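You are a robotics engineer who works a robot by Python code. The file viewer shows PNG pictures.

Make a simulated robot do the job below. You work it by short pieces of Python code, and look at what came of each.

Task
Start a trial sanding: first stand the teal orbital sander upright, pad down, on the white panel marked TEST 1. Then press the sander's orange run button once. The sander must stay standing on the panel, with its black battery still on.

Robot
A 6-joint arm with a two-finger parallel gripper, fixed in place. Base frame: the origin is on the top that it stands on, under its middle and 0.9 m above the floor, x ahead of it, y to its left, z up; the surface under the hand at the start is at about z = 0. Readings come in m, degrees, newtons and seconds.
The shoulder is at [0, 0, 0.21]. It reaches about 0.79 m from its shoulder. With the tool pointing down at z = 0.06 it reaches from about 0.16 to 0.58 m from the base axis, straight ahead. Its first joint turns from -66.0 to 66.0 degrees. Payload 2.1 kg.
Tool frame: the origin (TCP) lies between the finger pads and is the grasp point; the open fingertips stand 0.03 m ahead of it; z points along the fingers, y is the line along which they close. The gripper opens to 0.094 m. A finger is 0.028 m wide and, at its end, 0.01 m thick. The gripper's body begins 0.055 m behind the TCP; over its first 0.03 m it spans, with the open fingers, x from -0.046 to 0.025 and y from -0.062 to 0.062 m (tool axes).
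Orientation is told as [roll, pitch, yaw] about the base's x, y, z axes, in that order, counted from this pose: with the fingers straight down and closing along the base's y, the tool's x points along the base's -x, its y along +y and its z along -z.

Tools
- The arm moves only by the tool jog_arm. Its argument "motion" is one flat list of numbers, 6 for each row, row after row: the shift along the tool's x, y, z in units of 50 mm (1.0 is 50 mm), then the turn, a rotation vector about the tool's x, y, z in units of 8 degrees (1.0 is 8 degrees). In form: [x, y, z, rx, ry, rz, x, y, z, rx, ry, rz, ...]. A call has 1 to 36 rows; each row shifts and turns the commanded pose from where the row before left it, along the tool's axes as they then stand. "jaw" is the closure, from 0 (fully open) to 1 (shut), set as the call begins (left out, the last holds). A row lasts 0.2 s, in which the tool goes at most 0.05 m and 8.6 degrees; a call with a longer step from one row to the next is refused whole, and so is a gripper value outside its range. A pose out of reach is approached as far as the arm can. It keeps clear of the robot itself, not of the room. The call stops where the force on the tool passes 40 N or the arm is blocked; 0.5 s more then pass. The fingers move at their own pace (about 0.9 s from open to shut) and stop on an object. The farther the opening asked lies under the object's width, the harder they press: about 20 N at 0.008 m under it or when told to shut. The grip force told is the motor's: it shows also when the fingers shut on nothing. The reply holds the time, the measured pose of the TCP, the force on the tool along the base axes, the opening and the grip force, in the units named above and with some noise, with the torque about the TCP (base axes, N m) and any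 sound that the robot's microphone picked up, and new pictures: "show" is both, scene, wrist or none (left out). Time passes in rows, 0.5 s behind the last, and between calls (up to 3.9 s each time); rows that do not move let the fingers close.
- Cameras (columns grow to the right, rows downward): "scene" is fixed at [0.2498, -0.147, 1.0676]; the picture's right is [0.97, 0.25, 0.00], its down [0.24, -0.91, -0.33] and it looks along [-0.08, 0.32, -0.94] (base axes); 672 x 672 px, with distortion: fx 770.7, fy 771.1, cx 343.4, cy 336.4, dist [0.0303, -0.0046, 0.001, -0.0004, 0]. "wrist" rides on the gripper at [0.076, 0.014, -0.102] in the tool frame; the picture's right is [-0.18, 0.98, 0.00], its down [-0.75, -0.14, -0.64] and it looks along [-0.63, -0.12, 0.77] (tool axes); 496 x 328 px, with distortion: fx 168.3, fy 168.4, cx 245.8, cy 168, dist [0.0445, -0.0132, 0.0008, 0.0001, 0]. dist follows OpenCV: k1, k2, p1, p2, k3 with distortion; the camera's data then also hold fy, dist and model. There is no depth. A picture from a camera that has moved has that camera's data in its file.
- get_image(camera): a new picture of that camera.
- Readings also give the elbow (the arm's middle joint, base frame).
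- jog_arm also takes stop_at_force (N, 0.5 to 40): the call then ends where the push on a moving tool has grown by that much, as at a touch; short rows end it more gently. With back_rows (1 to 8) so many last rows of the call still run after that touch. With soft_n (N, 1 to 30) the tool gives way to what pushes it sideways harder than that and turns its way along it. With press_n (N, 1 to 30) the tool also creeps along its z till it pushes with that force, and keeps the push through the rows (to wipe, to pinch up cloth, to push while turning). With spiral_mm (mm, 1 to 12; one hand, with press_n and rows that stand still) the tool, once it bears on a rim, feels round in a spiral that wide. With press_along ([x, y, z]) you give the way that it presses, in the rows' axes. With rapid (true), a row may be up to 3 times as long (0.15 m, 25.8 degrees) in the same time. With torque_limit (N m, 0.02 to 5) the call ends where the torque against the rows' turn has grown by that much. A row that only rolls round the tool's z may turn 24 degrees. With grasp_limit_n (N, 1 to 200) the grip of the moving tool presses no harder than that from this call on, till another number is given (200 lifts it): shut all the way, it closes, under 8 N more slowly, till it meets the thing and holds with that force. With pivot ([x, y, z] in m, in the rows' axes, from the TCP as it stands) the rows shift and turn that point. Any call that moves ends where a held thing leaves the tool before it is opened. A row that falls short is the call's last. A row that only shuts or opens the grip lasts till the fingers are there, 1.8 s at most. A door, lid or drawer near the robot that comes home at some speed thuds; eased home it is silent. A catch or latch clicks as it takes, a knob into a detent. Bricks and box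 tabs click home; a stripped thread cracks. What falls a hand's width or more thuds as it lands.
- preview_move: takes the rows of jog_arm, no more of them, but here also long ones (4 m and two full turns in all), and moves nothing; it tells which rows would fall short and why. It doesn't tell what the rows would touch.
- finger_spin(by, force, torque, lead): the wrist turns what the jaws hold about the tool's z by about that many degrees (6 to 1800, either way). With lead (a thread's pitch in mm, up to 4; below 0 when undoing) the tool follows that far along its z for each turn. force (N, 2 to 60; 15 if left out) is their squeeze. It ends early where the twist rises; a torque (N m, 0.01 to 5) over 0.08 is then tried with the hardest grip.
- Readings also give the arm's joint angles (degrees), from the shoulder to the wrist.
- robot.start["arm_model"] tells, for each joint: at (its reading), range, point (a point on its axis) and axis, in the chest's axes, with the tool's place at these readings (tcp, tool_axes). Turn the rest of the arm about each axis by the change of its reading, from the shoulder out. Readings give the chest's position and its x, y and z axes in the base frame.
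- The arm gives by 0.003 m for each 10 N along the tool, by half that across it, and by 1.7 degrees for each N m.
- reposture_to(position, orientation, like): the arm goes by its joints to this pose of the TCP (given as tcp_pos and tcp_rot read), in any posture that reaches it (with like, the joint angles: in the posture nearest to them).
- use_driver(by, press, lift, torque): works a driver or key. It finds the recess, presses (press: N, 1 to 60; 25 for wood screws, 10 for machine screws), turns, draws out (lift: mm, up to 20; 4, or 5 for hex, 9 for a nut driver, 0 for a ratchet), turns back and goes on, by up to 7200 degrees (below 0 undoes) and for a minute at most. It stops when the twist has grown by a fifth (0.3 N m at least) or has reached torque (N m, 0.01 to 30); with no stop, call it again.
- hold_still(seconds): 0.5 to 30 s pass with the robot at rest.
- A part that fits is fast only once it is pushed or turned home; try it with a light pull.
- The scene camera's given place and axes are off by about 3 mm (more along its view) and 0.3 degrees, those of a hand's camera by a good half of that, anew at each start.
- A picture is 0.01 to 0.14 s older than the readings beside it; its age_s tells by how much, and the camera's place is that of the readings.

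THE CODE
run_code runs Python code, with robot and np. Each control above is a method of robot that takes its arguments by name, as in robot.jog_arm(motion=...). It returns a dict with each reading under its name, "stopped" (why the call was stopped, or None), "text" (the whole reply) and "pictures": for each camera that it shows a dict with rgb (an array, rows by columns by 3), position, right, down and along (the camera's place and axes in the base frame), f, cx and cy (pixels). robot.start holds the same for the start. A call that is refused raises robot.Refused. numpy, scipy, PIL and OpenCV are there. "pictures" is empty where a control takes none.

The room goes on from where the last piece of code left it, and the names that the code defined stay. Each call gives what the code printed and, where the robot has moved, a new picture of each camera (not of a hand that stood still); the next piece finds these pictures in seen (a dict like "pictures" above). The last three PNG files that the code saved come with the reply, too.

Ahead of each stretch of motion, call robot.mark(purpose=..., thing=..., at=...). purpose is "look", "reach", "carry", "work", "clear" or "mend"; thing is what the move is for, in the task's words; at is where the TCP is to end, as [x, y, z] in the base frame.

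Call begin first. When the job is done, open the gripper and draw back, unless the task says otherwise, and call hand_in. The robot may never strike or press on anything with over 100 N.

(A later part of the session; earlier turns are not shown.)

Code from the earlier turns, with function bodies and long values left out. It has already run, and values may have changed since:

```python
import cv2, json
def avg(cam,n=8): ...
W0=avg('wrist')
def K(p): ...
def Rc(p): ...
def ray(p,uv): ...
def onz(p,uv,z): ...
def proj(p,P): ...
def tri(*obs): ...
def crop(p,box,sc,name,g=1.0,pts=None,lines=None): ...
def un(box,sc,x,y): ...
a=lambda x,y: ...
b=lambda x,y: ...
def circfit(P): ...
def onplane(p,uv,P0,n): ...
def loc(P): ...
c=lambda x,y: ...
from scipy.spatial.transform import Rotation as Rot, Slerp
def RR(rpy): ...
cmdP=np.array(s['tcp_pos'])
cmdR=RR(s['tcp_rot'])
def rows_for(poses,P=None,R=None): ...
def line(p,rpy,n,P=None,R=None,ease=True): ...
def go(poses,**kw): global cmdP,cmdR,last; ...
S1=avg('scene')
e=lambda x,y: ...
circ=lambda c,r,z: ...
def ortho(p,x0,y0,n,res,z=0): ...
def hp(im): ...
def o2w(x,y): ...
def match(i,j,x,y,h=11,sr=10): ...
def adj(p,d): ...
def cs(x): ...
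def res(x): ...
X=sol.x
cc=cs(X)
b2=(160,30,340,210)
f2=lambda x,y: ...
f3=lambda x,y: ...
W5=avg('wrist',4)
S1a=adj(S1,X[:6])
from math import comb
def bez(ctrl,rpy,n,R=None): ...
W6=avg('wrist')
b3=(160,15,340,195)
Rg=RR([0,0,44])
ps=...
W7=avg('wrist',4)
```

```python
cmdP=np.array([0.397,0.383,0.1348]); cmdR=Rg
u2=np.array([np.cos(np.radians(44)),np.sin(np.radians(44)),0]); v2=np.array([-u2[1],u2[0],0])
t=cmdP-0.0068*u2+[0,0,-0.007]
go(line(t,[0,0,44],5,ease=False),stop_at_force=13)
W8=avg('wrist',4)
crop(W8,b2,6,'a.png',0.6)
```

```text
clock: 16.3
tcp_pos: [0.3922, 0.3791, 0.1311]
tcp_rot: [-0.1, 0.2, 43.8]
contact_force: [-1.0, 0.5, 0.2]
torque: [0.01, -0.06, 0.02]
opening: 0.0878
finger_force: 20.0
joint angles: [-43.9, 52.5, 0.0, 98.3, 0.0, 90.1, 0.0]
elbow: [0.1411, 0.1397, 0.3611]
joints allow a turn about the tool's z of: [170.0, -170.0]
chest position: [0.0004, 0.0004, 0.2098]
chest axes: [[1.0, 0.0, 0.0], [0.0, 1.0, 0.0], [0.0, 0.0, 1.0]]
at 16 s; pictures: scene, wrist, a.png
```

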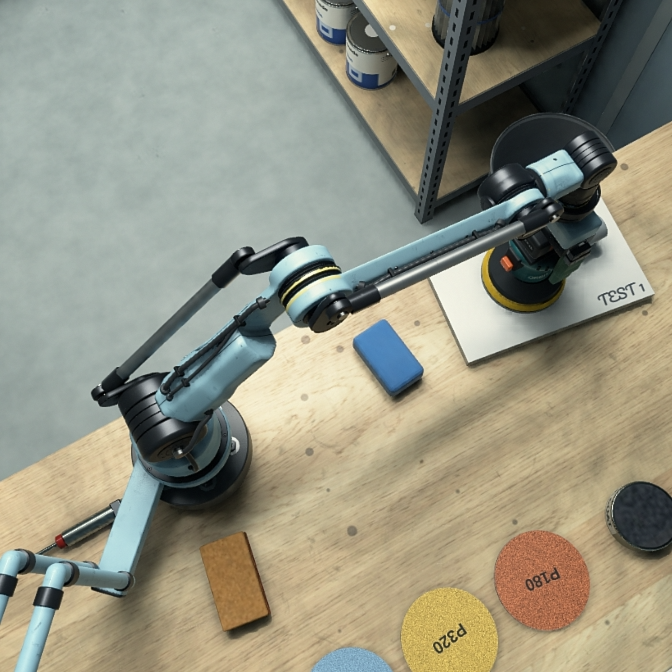

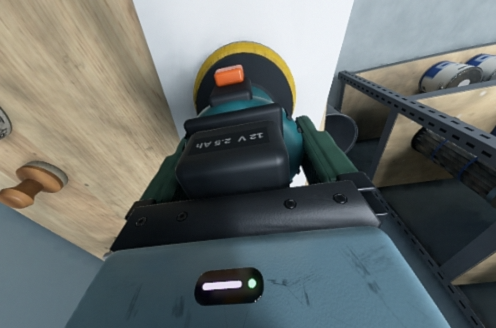

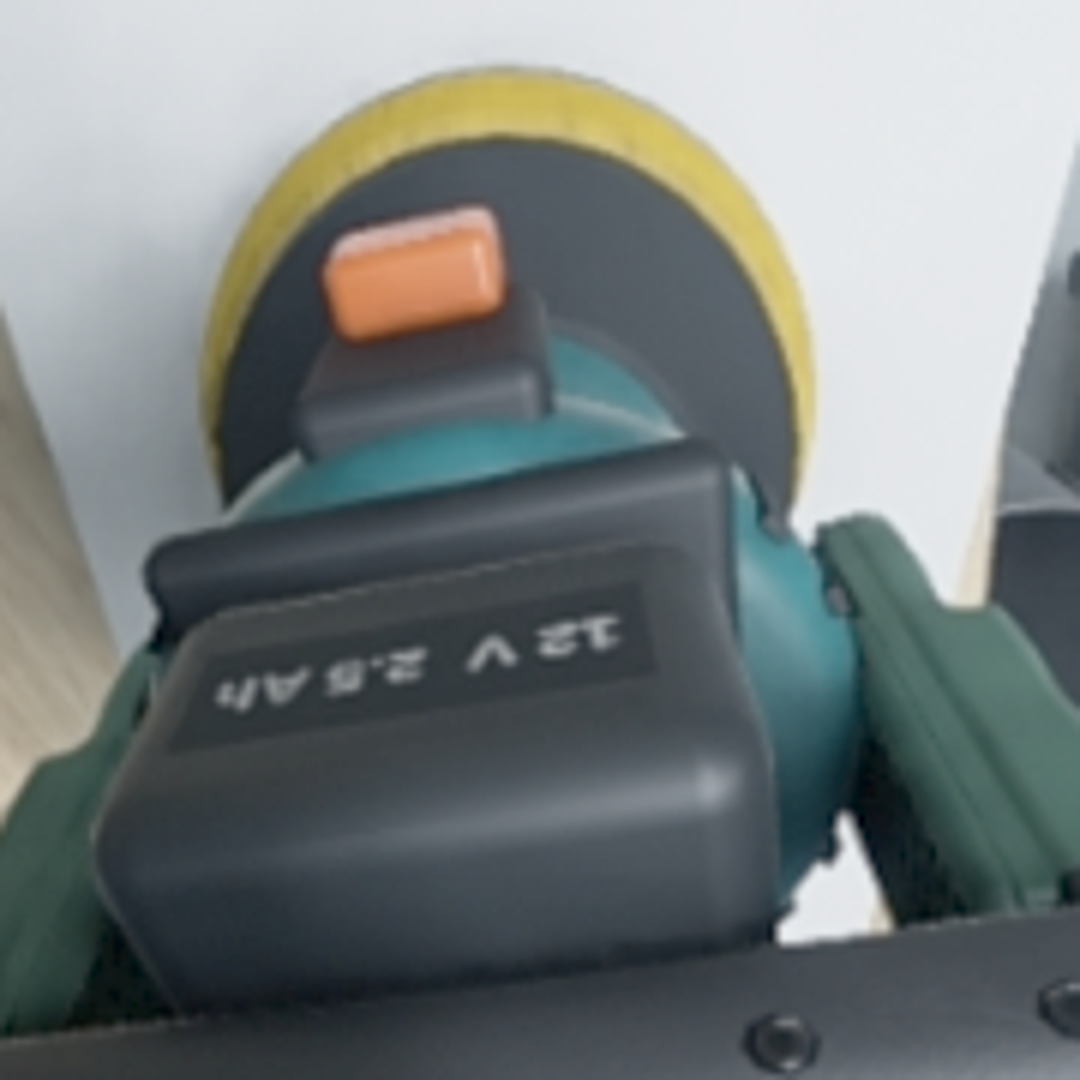

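```python
T8=np.array(last['tcp_pos']); u2=np.array([np.cos(np.radians(43.8)),np.sin(np.radians(43.8)),0]); v2=np.array([-u2[1],u2[0],0]); ez=np.array([0,0,1.])
B=T8-0.0567*u2; B[2]=0.103
P0=cmdP.copy()
P1=P0-0.105*u2+0.025*ez
ps=[(P0,cmdR)]*3+bez([P0,P0+0.03*ez,P0-0.05*u2+0.04*ez,P1],[0,-22,44],8)
Rp=RR([0,-50,44]); edge=np.array([-0.012,0,0.03])
P2=B-0.016*u2-Rp@edge
ps2=bez([P1,P1-0.012*u2-0.02*ez,P2],[0,-50,44],7,R=ps[-1][1])
print(robot.preview_move(motion=rows_for(ps+ps2))['text'],B,P2)
print([( round(float((p+r@edge-B)@u2),3), round(float((p+r@edge-B)[2]),3)) for p,r in ps+ps2])
robot.mark(purpose='clear',thing='teal orbital sander',at=P1.tolist())
r=go(ps,jaw=0)
if not r['stopped'] and np.linalg.norm(r['contact_force'])<3:
    robot.mark(purpose='reach',thing='orange run button',at=P2.tolist())
    go(ps2,jaw=1)
W9=avg('wrist'); S9=avg('scene')
Pt=np.array(last['tcp_pos']);Rt=RR(last['tcp_rot'])
def bface(B): return np.array([B+v2*y+ez*z for y,z in [(-.0095,-.006),(.0095,-.006),(.0095,.006),(-.0095,.006),(-.0095,-.006)]])
def tip(Pt,Rt): return np.array([Pt+Rt@np.array([x,y,.03]) for x,y in [(-.012,-.01),(-.012,.01),(.012,.01),(.012,-.01),(-.012,-.01)]])
crop(W9,b2,6,'a.png',0.6,lines=[bface(B),tip(Pt,Rt)])
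bs2=(440,190,600,340)
crop(adj(S9,X[:6]),bs2,7,'b.png',0.6,lines=[bface(B),tip(Pt,Rt)])
```

```text
every row is in reach [0.3512762  0.33985548 0.103     ] [0.31764805 0.3074588  0.11309109]
[(0.068, -0.005), (0.068, -0.005), (0.068, -0.005), (0.068, 0.0), (0.063, 0.013), (0.048, 0.023), (0.028, 0.029), (0.008, 0.03), (-0.01, 0.029), (-0.022, 0.027), (-0.027, 0.026), (-0.027, 0.025), (-0.028, 0.021), (-0.028, 0.016), (-0.026, 0.009), (-0.021, 0.004), (-0.018, 0.001), (-0.016, 0.0)]
clock: 20.3
tcp_pos: [0.3158, 0.3051, 0.1523]
tcp_rot: [0.1, -21.9, 43.9]
contact_force: [-0.1, -0.6, -0.1]
torque: [-0.03, 0.0, -0.03]
opening: 0.0942
finger_force: 0.0
joint angles: [-44.1, 11.0, 0.0, 118.8, -0.1, 68.1, 0.3]
elbow: [0.0342, 0.0312, 0.454]
joints allow a turn about the tool's z of: [170.0, -170.0]
chest position: [0.0004, 0.0004, 0.2098]
chest axes: [[1.0, 0.0, 0.0], [0.0, 1.0, 0.0], [0.0, 0.0, 1.0]]
clock: 22.0
tcp_pos: [0.3174, 0.308, 0.1139]
tcp_rot: [-0.1, -50.0, 43.9]
contact_force: [-0.4, 0.1, -1.0]
torque: [0.0, 0.01, 0.0]
opening: 0.0
finger_force: 15.2
joint angles: [-44.1, 14.1, 0.0, 148.4, -0.4, 40.0, 0.4]
elbow: [0.0418, 0.0443, 0.4541]
joints allow a turn about the tool's z of: [170.0, -170.0]
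chest position: [0.0004, 0.0004, 0.2098]
chest axes: [[1.0, 0.0, 0.0], [0.0, 1.0, 0.0], [0.0, 0.0, 1.0]]
at 22 s; pictures: scene, wrist, a.png, b.png
```

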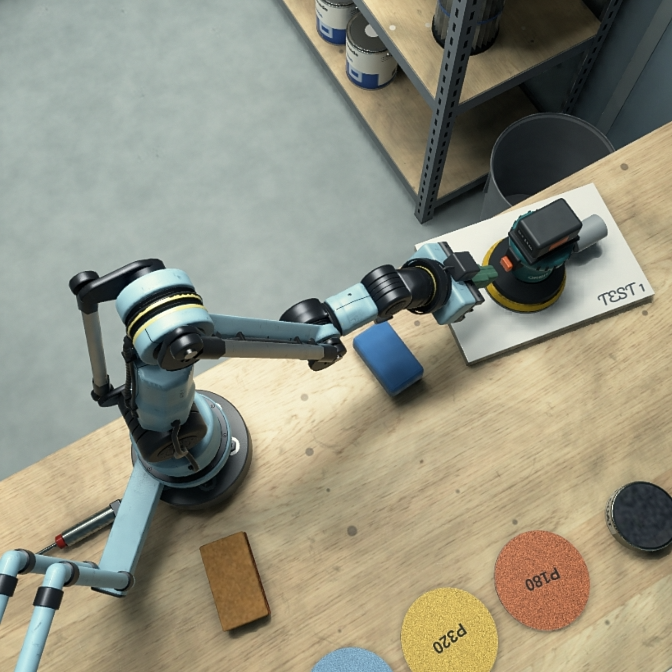

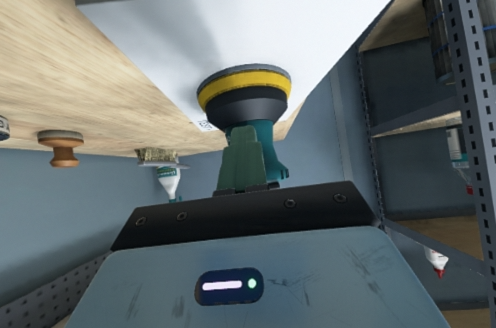

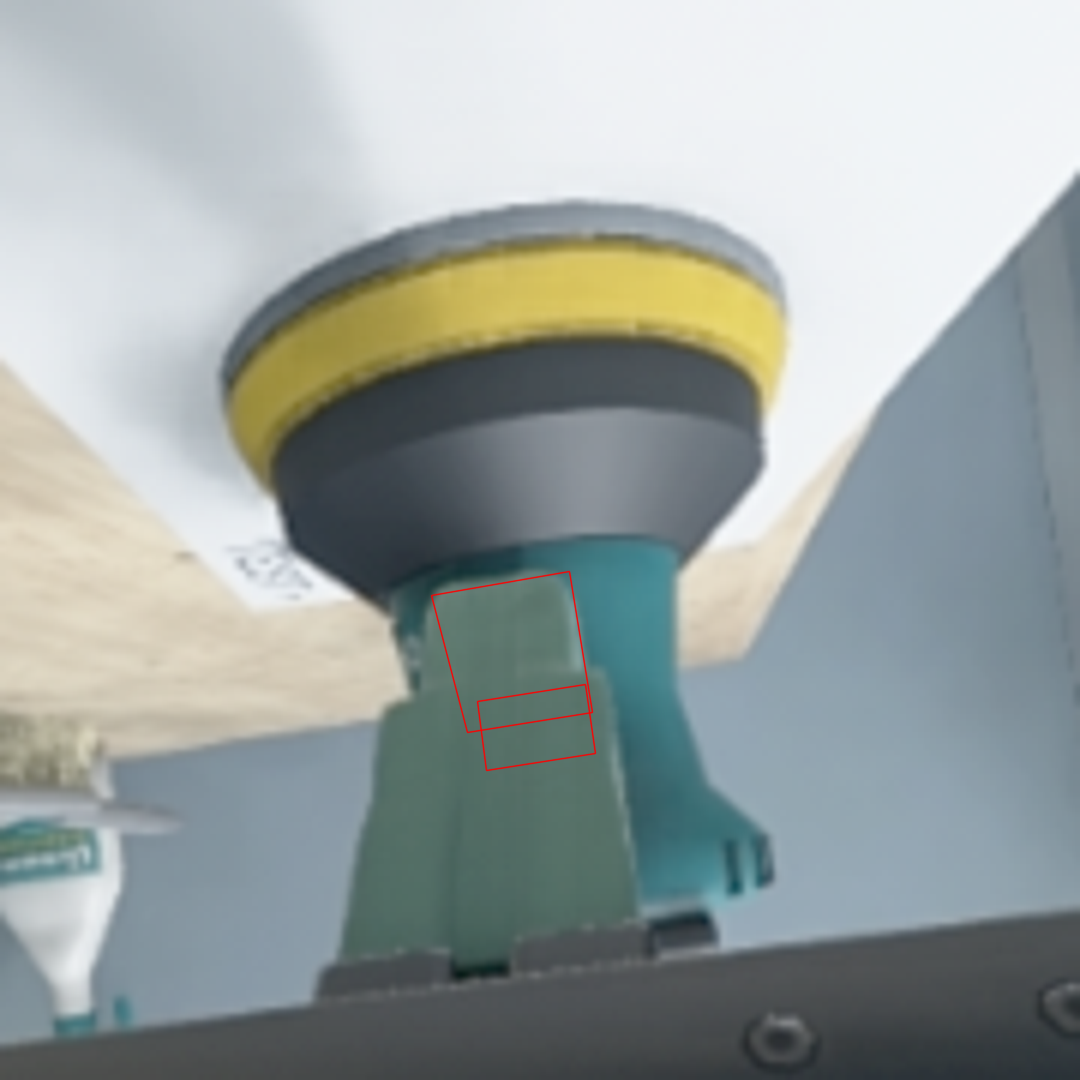

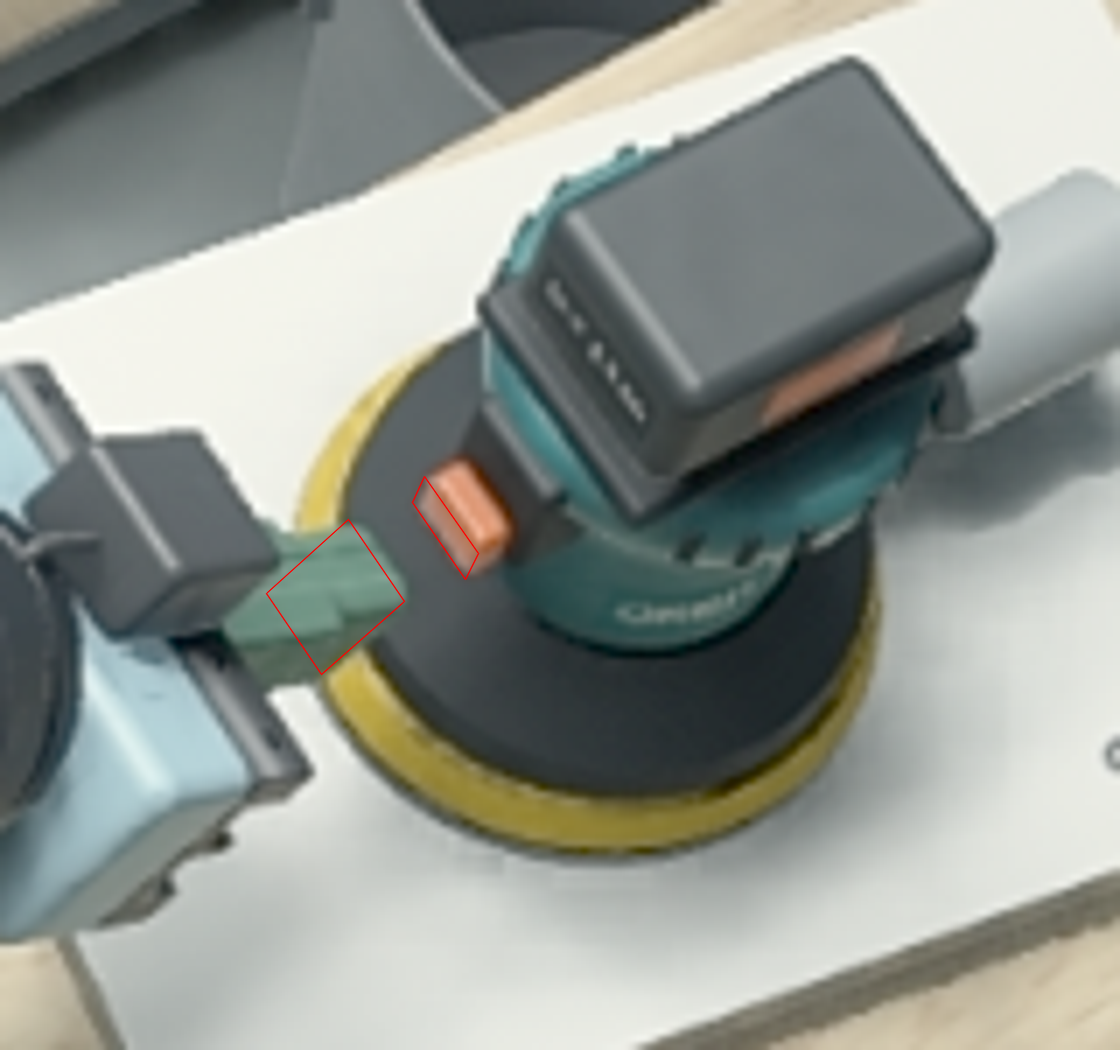

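```python
Pp=cmdP.copy(); Pm=np.array(last['tcp_pos'])
ds=[5,10,13.5,15.5,17,18,19,20,21,22,23,24,25]
ps=[(Pp+u2*d/1000,cmdR) for d in ds]+[(Pp+u2*0.017,cmdR),(Pp+u2*0.001,cmdR)]
robot.mark(purpose='work',thing='orange run button',at=(Pp+u2*0.022).tolist())
r=go(ps,stop_at_force=5.5,back_rows=2)
print('deepest',(np.array(r['tcp_pos'])-Pm)@u2+0.024)
S10=avg('scene'); W10=avg('wrist')
crop(adj(S10,X[:6]),bs2,7,'b.png',0.6,lines=[bface(B)])
crop(W10,b2,6,'a.png',0.6)
```

```text
clock: 25.0
tcp_pos: [0.3133, 0.3031, 0.1128]
tcp_rot: [-0.2, -49.9, 43.9]
contact_force: [0.4, 0.2, 0.2]
torque: [0.0, 0.0, 0.0]
opening: 0.0
finger_force: 15.6
joint angles: [-44.3, 13.0, 0.0, 149.0, -0.5, 40.1, 0.6]
elbow: [0.0372, 0.038, 0.4529]
joints allow a turn about the tool's z of: [170.0, -170.0]
a touch in row 8; it went on from row 14
chest position: [0.0004, 0.0004, 0.2098]
chest axes: [[1.0, 0.0, 0.0], [0.0, 1.0, 0.0], [0.0, 0.0, 1.0]]
heard: click
deepest 0.017649281512831717
at 25 s; pictures: scene, wrist, b.png, a.png
```

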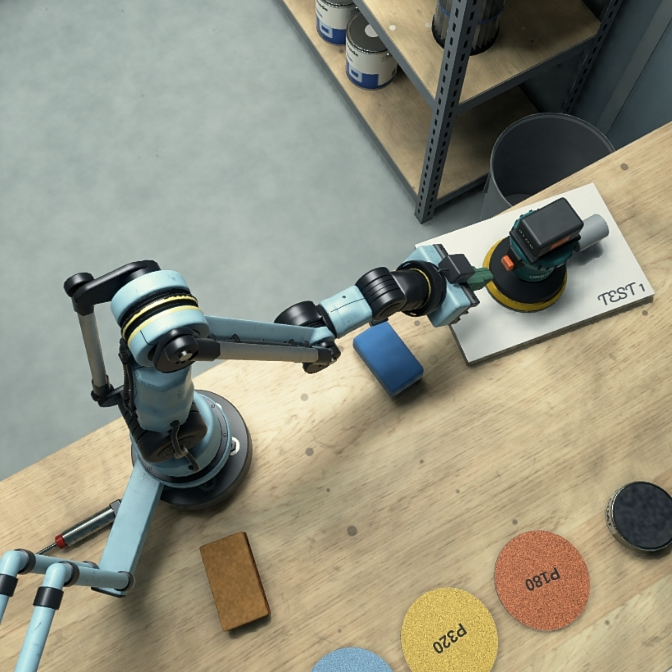

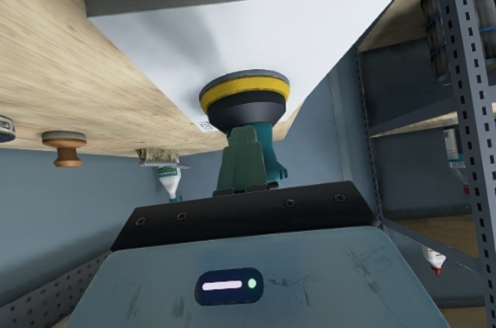

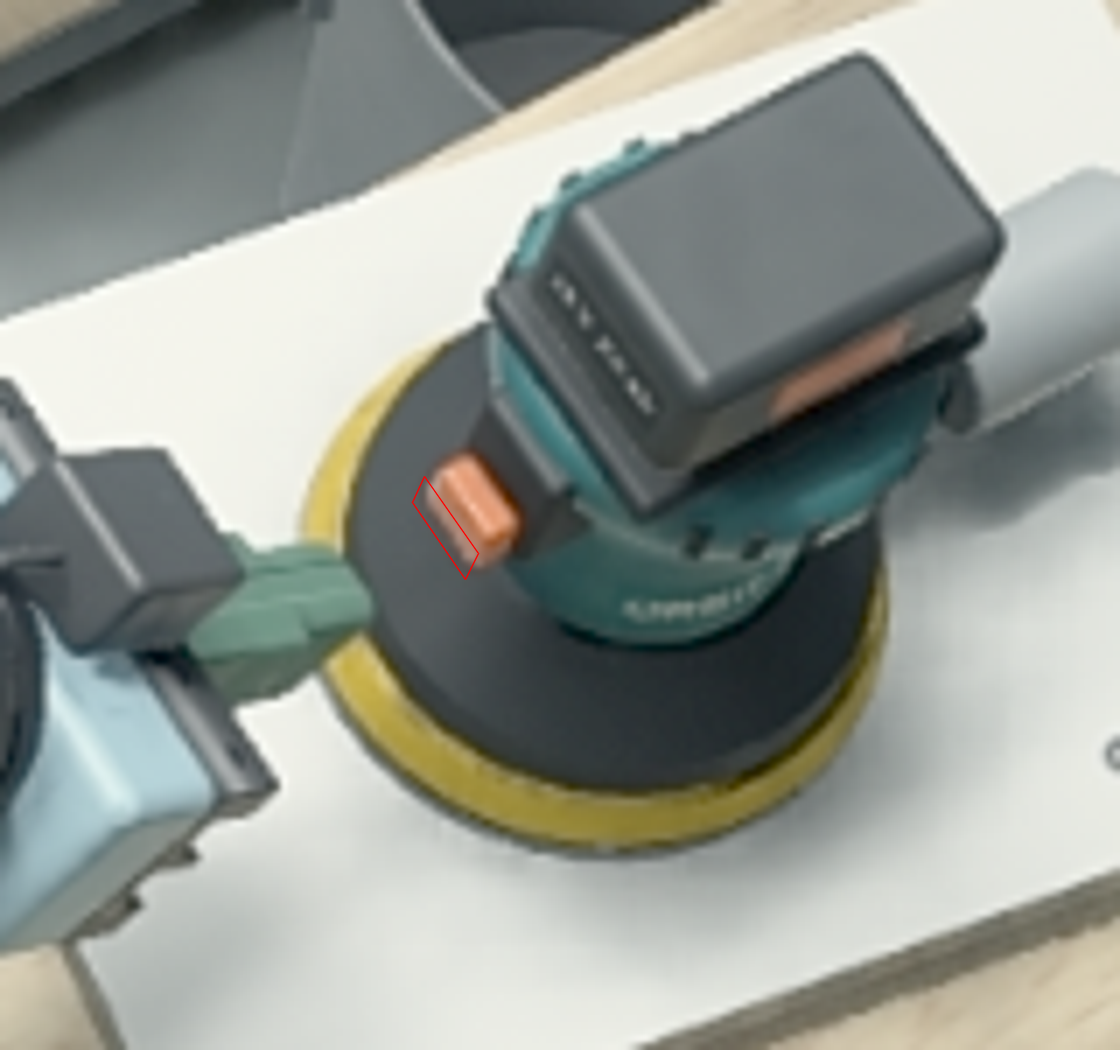

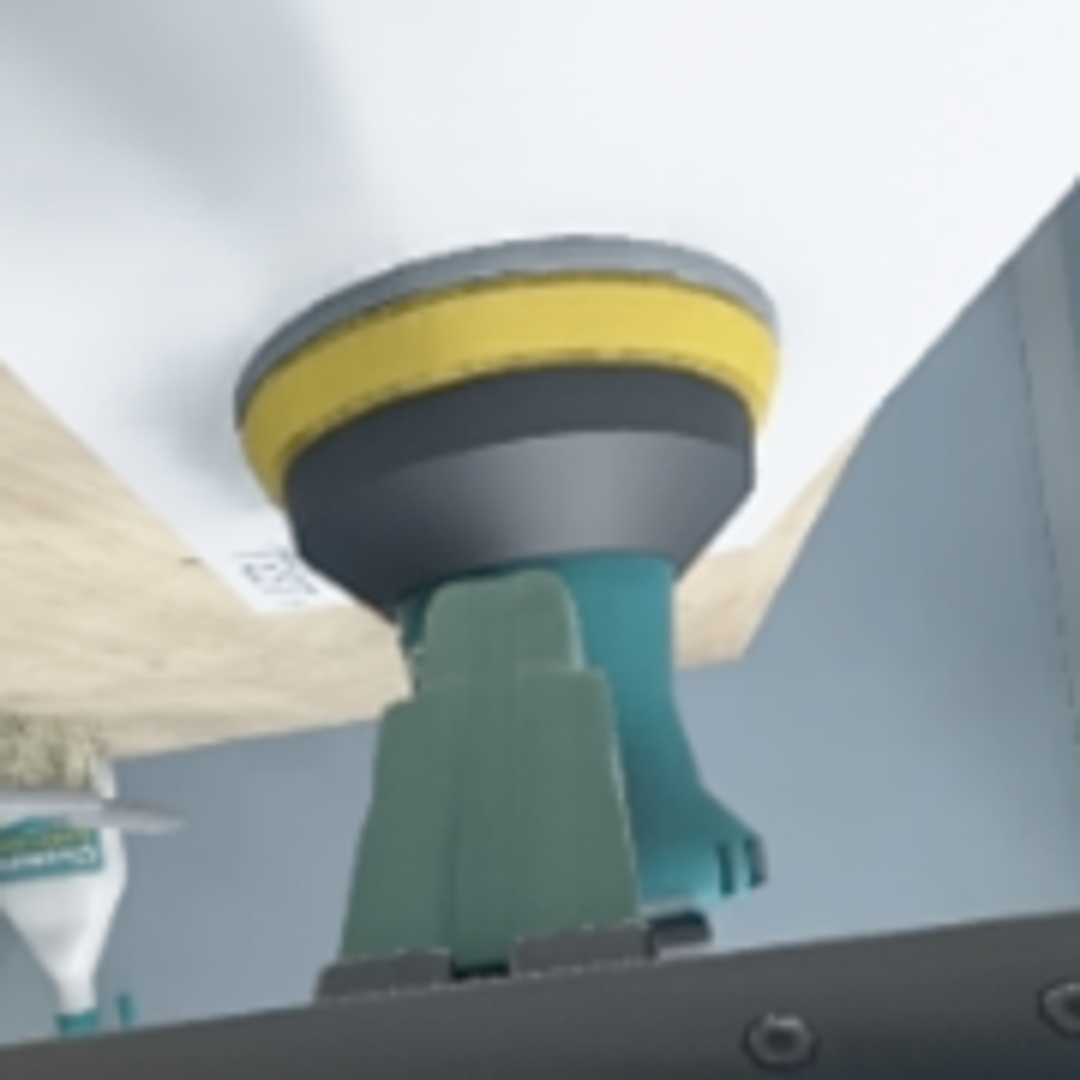

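```python
cmdP=np.array(last['tcp_pos'])
P3=cmdP-0.05*u2+0.09*ez
ps=bez([cmdP,cmdP-0.035*u2+0.02*ez,P3],[0,-40,44],7)
robot.mark(purpose='clear',thing='teal orbital sander',at=P3.tolist())
go(ps,jaw=0)
S11=avg('scene')
print(robot.hold_still(seconds=1.5)['text'])
S12=avg('scene'); W12=avg('wrist')
g=lambda p:cv2.cvtColor(p['rgb'],cv2.COLOR_RGB2GRAY).astype(np.float32)[195:315,505:615]
print(cv2.phaseCorrelate(g(S9),g(S10)),cv2.phaseCorrelate(g(S10),g(S11)),cv2.phaseCorrelate(g(S11),g(S12)))
crop(S12,(400,160,672,380),4,'b.png',0.7); crop(W12,b3,5,'a.png',0.7)
```

```text
clock: 26.8
tcp_pos: [0.2758, 0.2672, 0.2027]
tcp_rot: [-0.2, -39.9, 44.0]
contact_force: [-0.3, -0.7, 0.9]
torque: [-0.01, 0.01, 0.02]
opening: 0.0937
finger_force: 0.2
joint angles: [-44.1, -16.8, 0.0, 112.5, -0.3, 50.1, 0.2]
elbow: [-0.0527, -0.05, 0.4485]
joints allow a turn about the tool's z of: [170.0, -170.0]
chest position: [0.0004, 0.0004, 0.2098]
chest axes: [[1.0, 0.0, 0.0], [0.0, 1.0, 0.0], [0.0, 0.0, 1.0]]
clock: 28.3
tcp_pos: [0.276, 0.2672, 0.2024]
tcp_rot: [-0.2, -40.0, 44.0]
contact_force: [-0.4, 0.1, 0.2]
mean force: [-0.04, 0.09, 0.33]
torque: [-0.02, 0.0, 0.01]
opening: 0.0937
finger_force: 0.1
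joint angles: [-44.1, -16.7, 0.0, 112.6, -0.3, 50.0, 0.2]
elbow: [-0.0527, -0.05, 0.4485]
chest position: [0.0004, 0.0004, 0.2098]
chest axes: [[1.0, 0.0, 0.0], [0.0, 1.0, 0.0], [0.0, 0.0, 1.0]]
((0.6686845317672123, -0.5016363670512902), 0.9373477665583293) ((-0.007007178744132148, 0.00346221348721798), 0.9956531890564495) ((0.000659126878545635, -0.0015464910896625383), 0.9974390197462506)
at 28 s; pictures: scene, wrist, b.png, a.png
```

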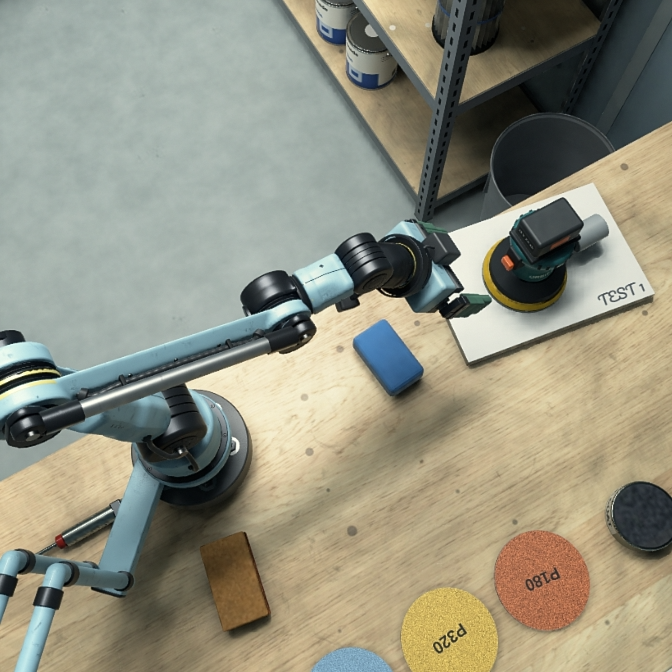

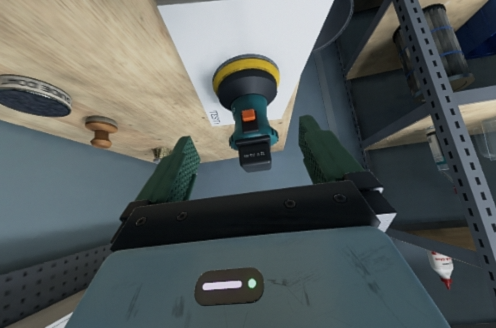

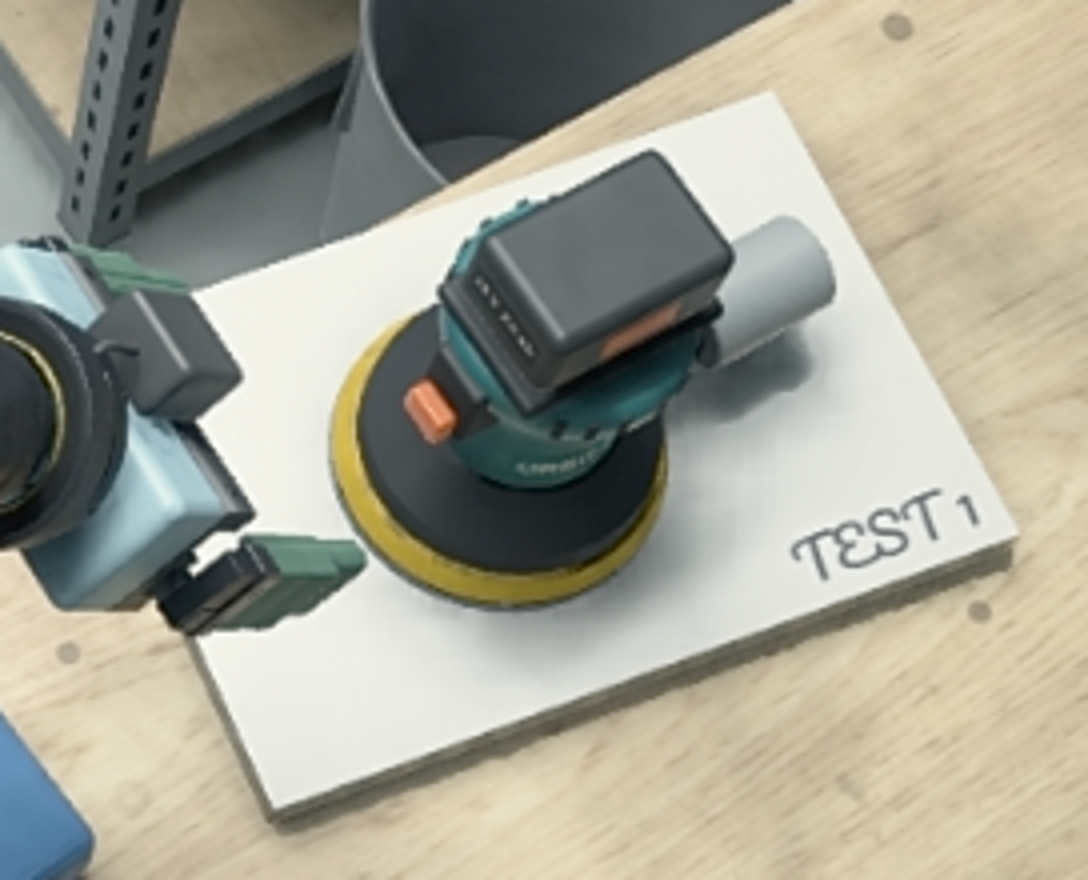

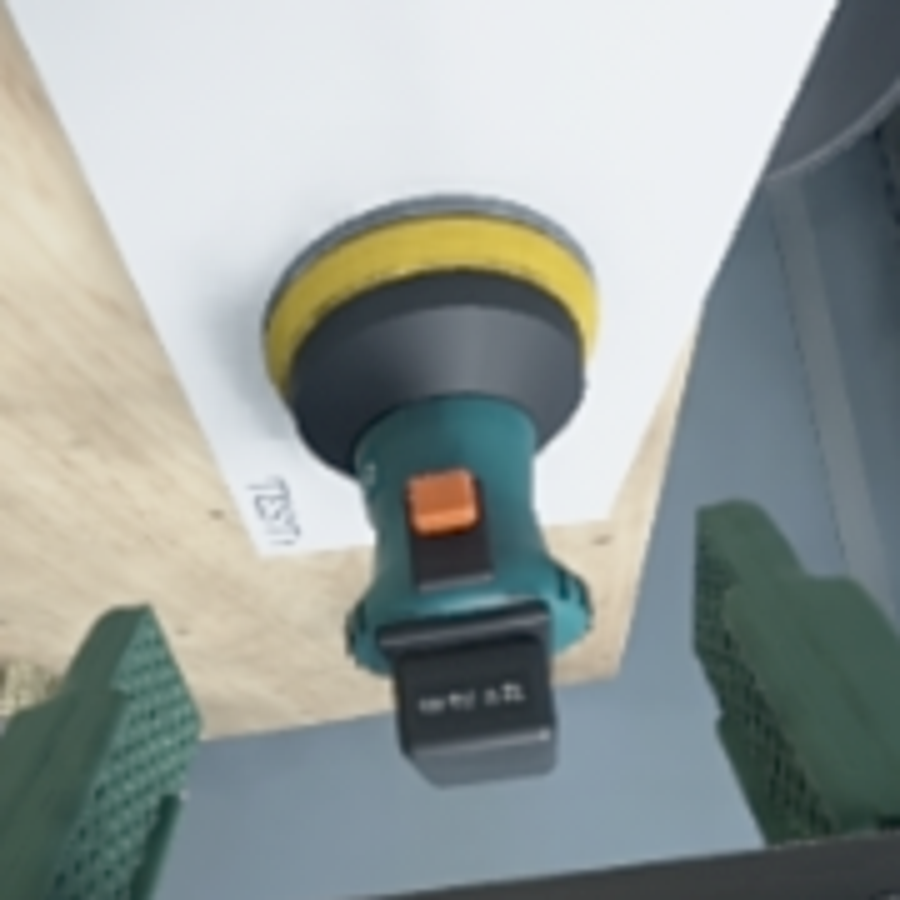

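Request:
hand_in()

```text
Handed in.
```

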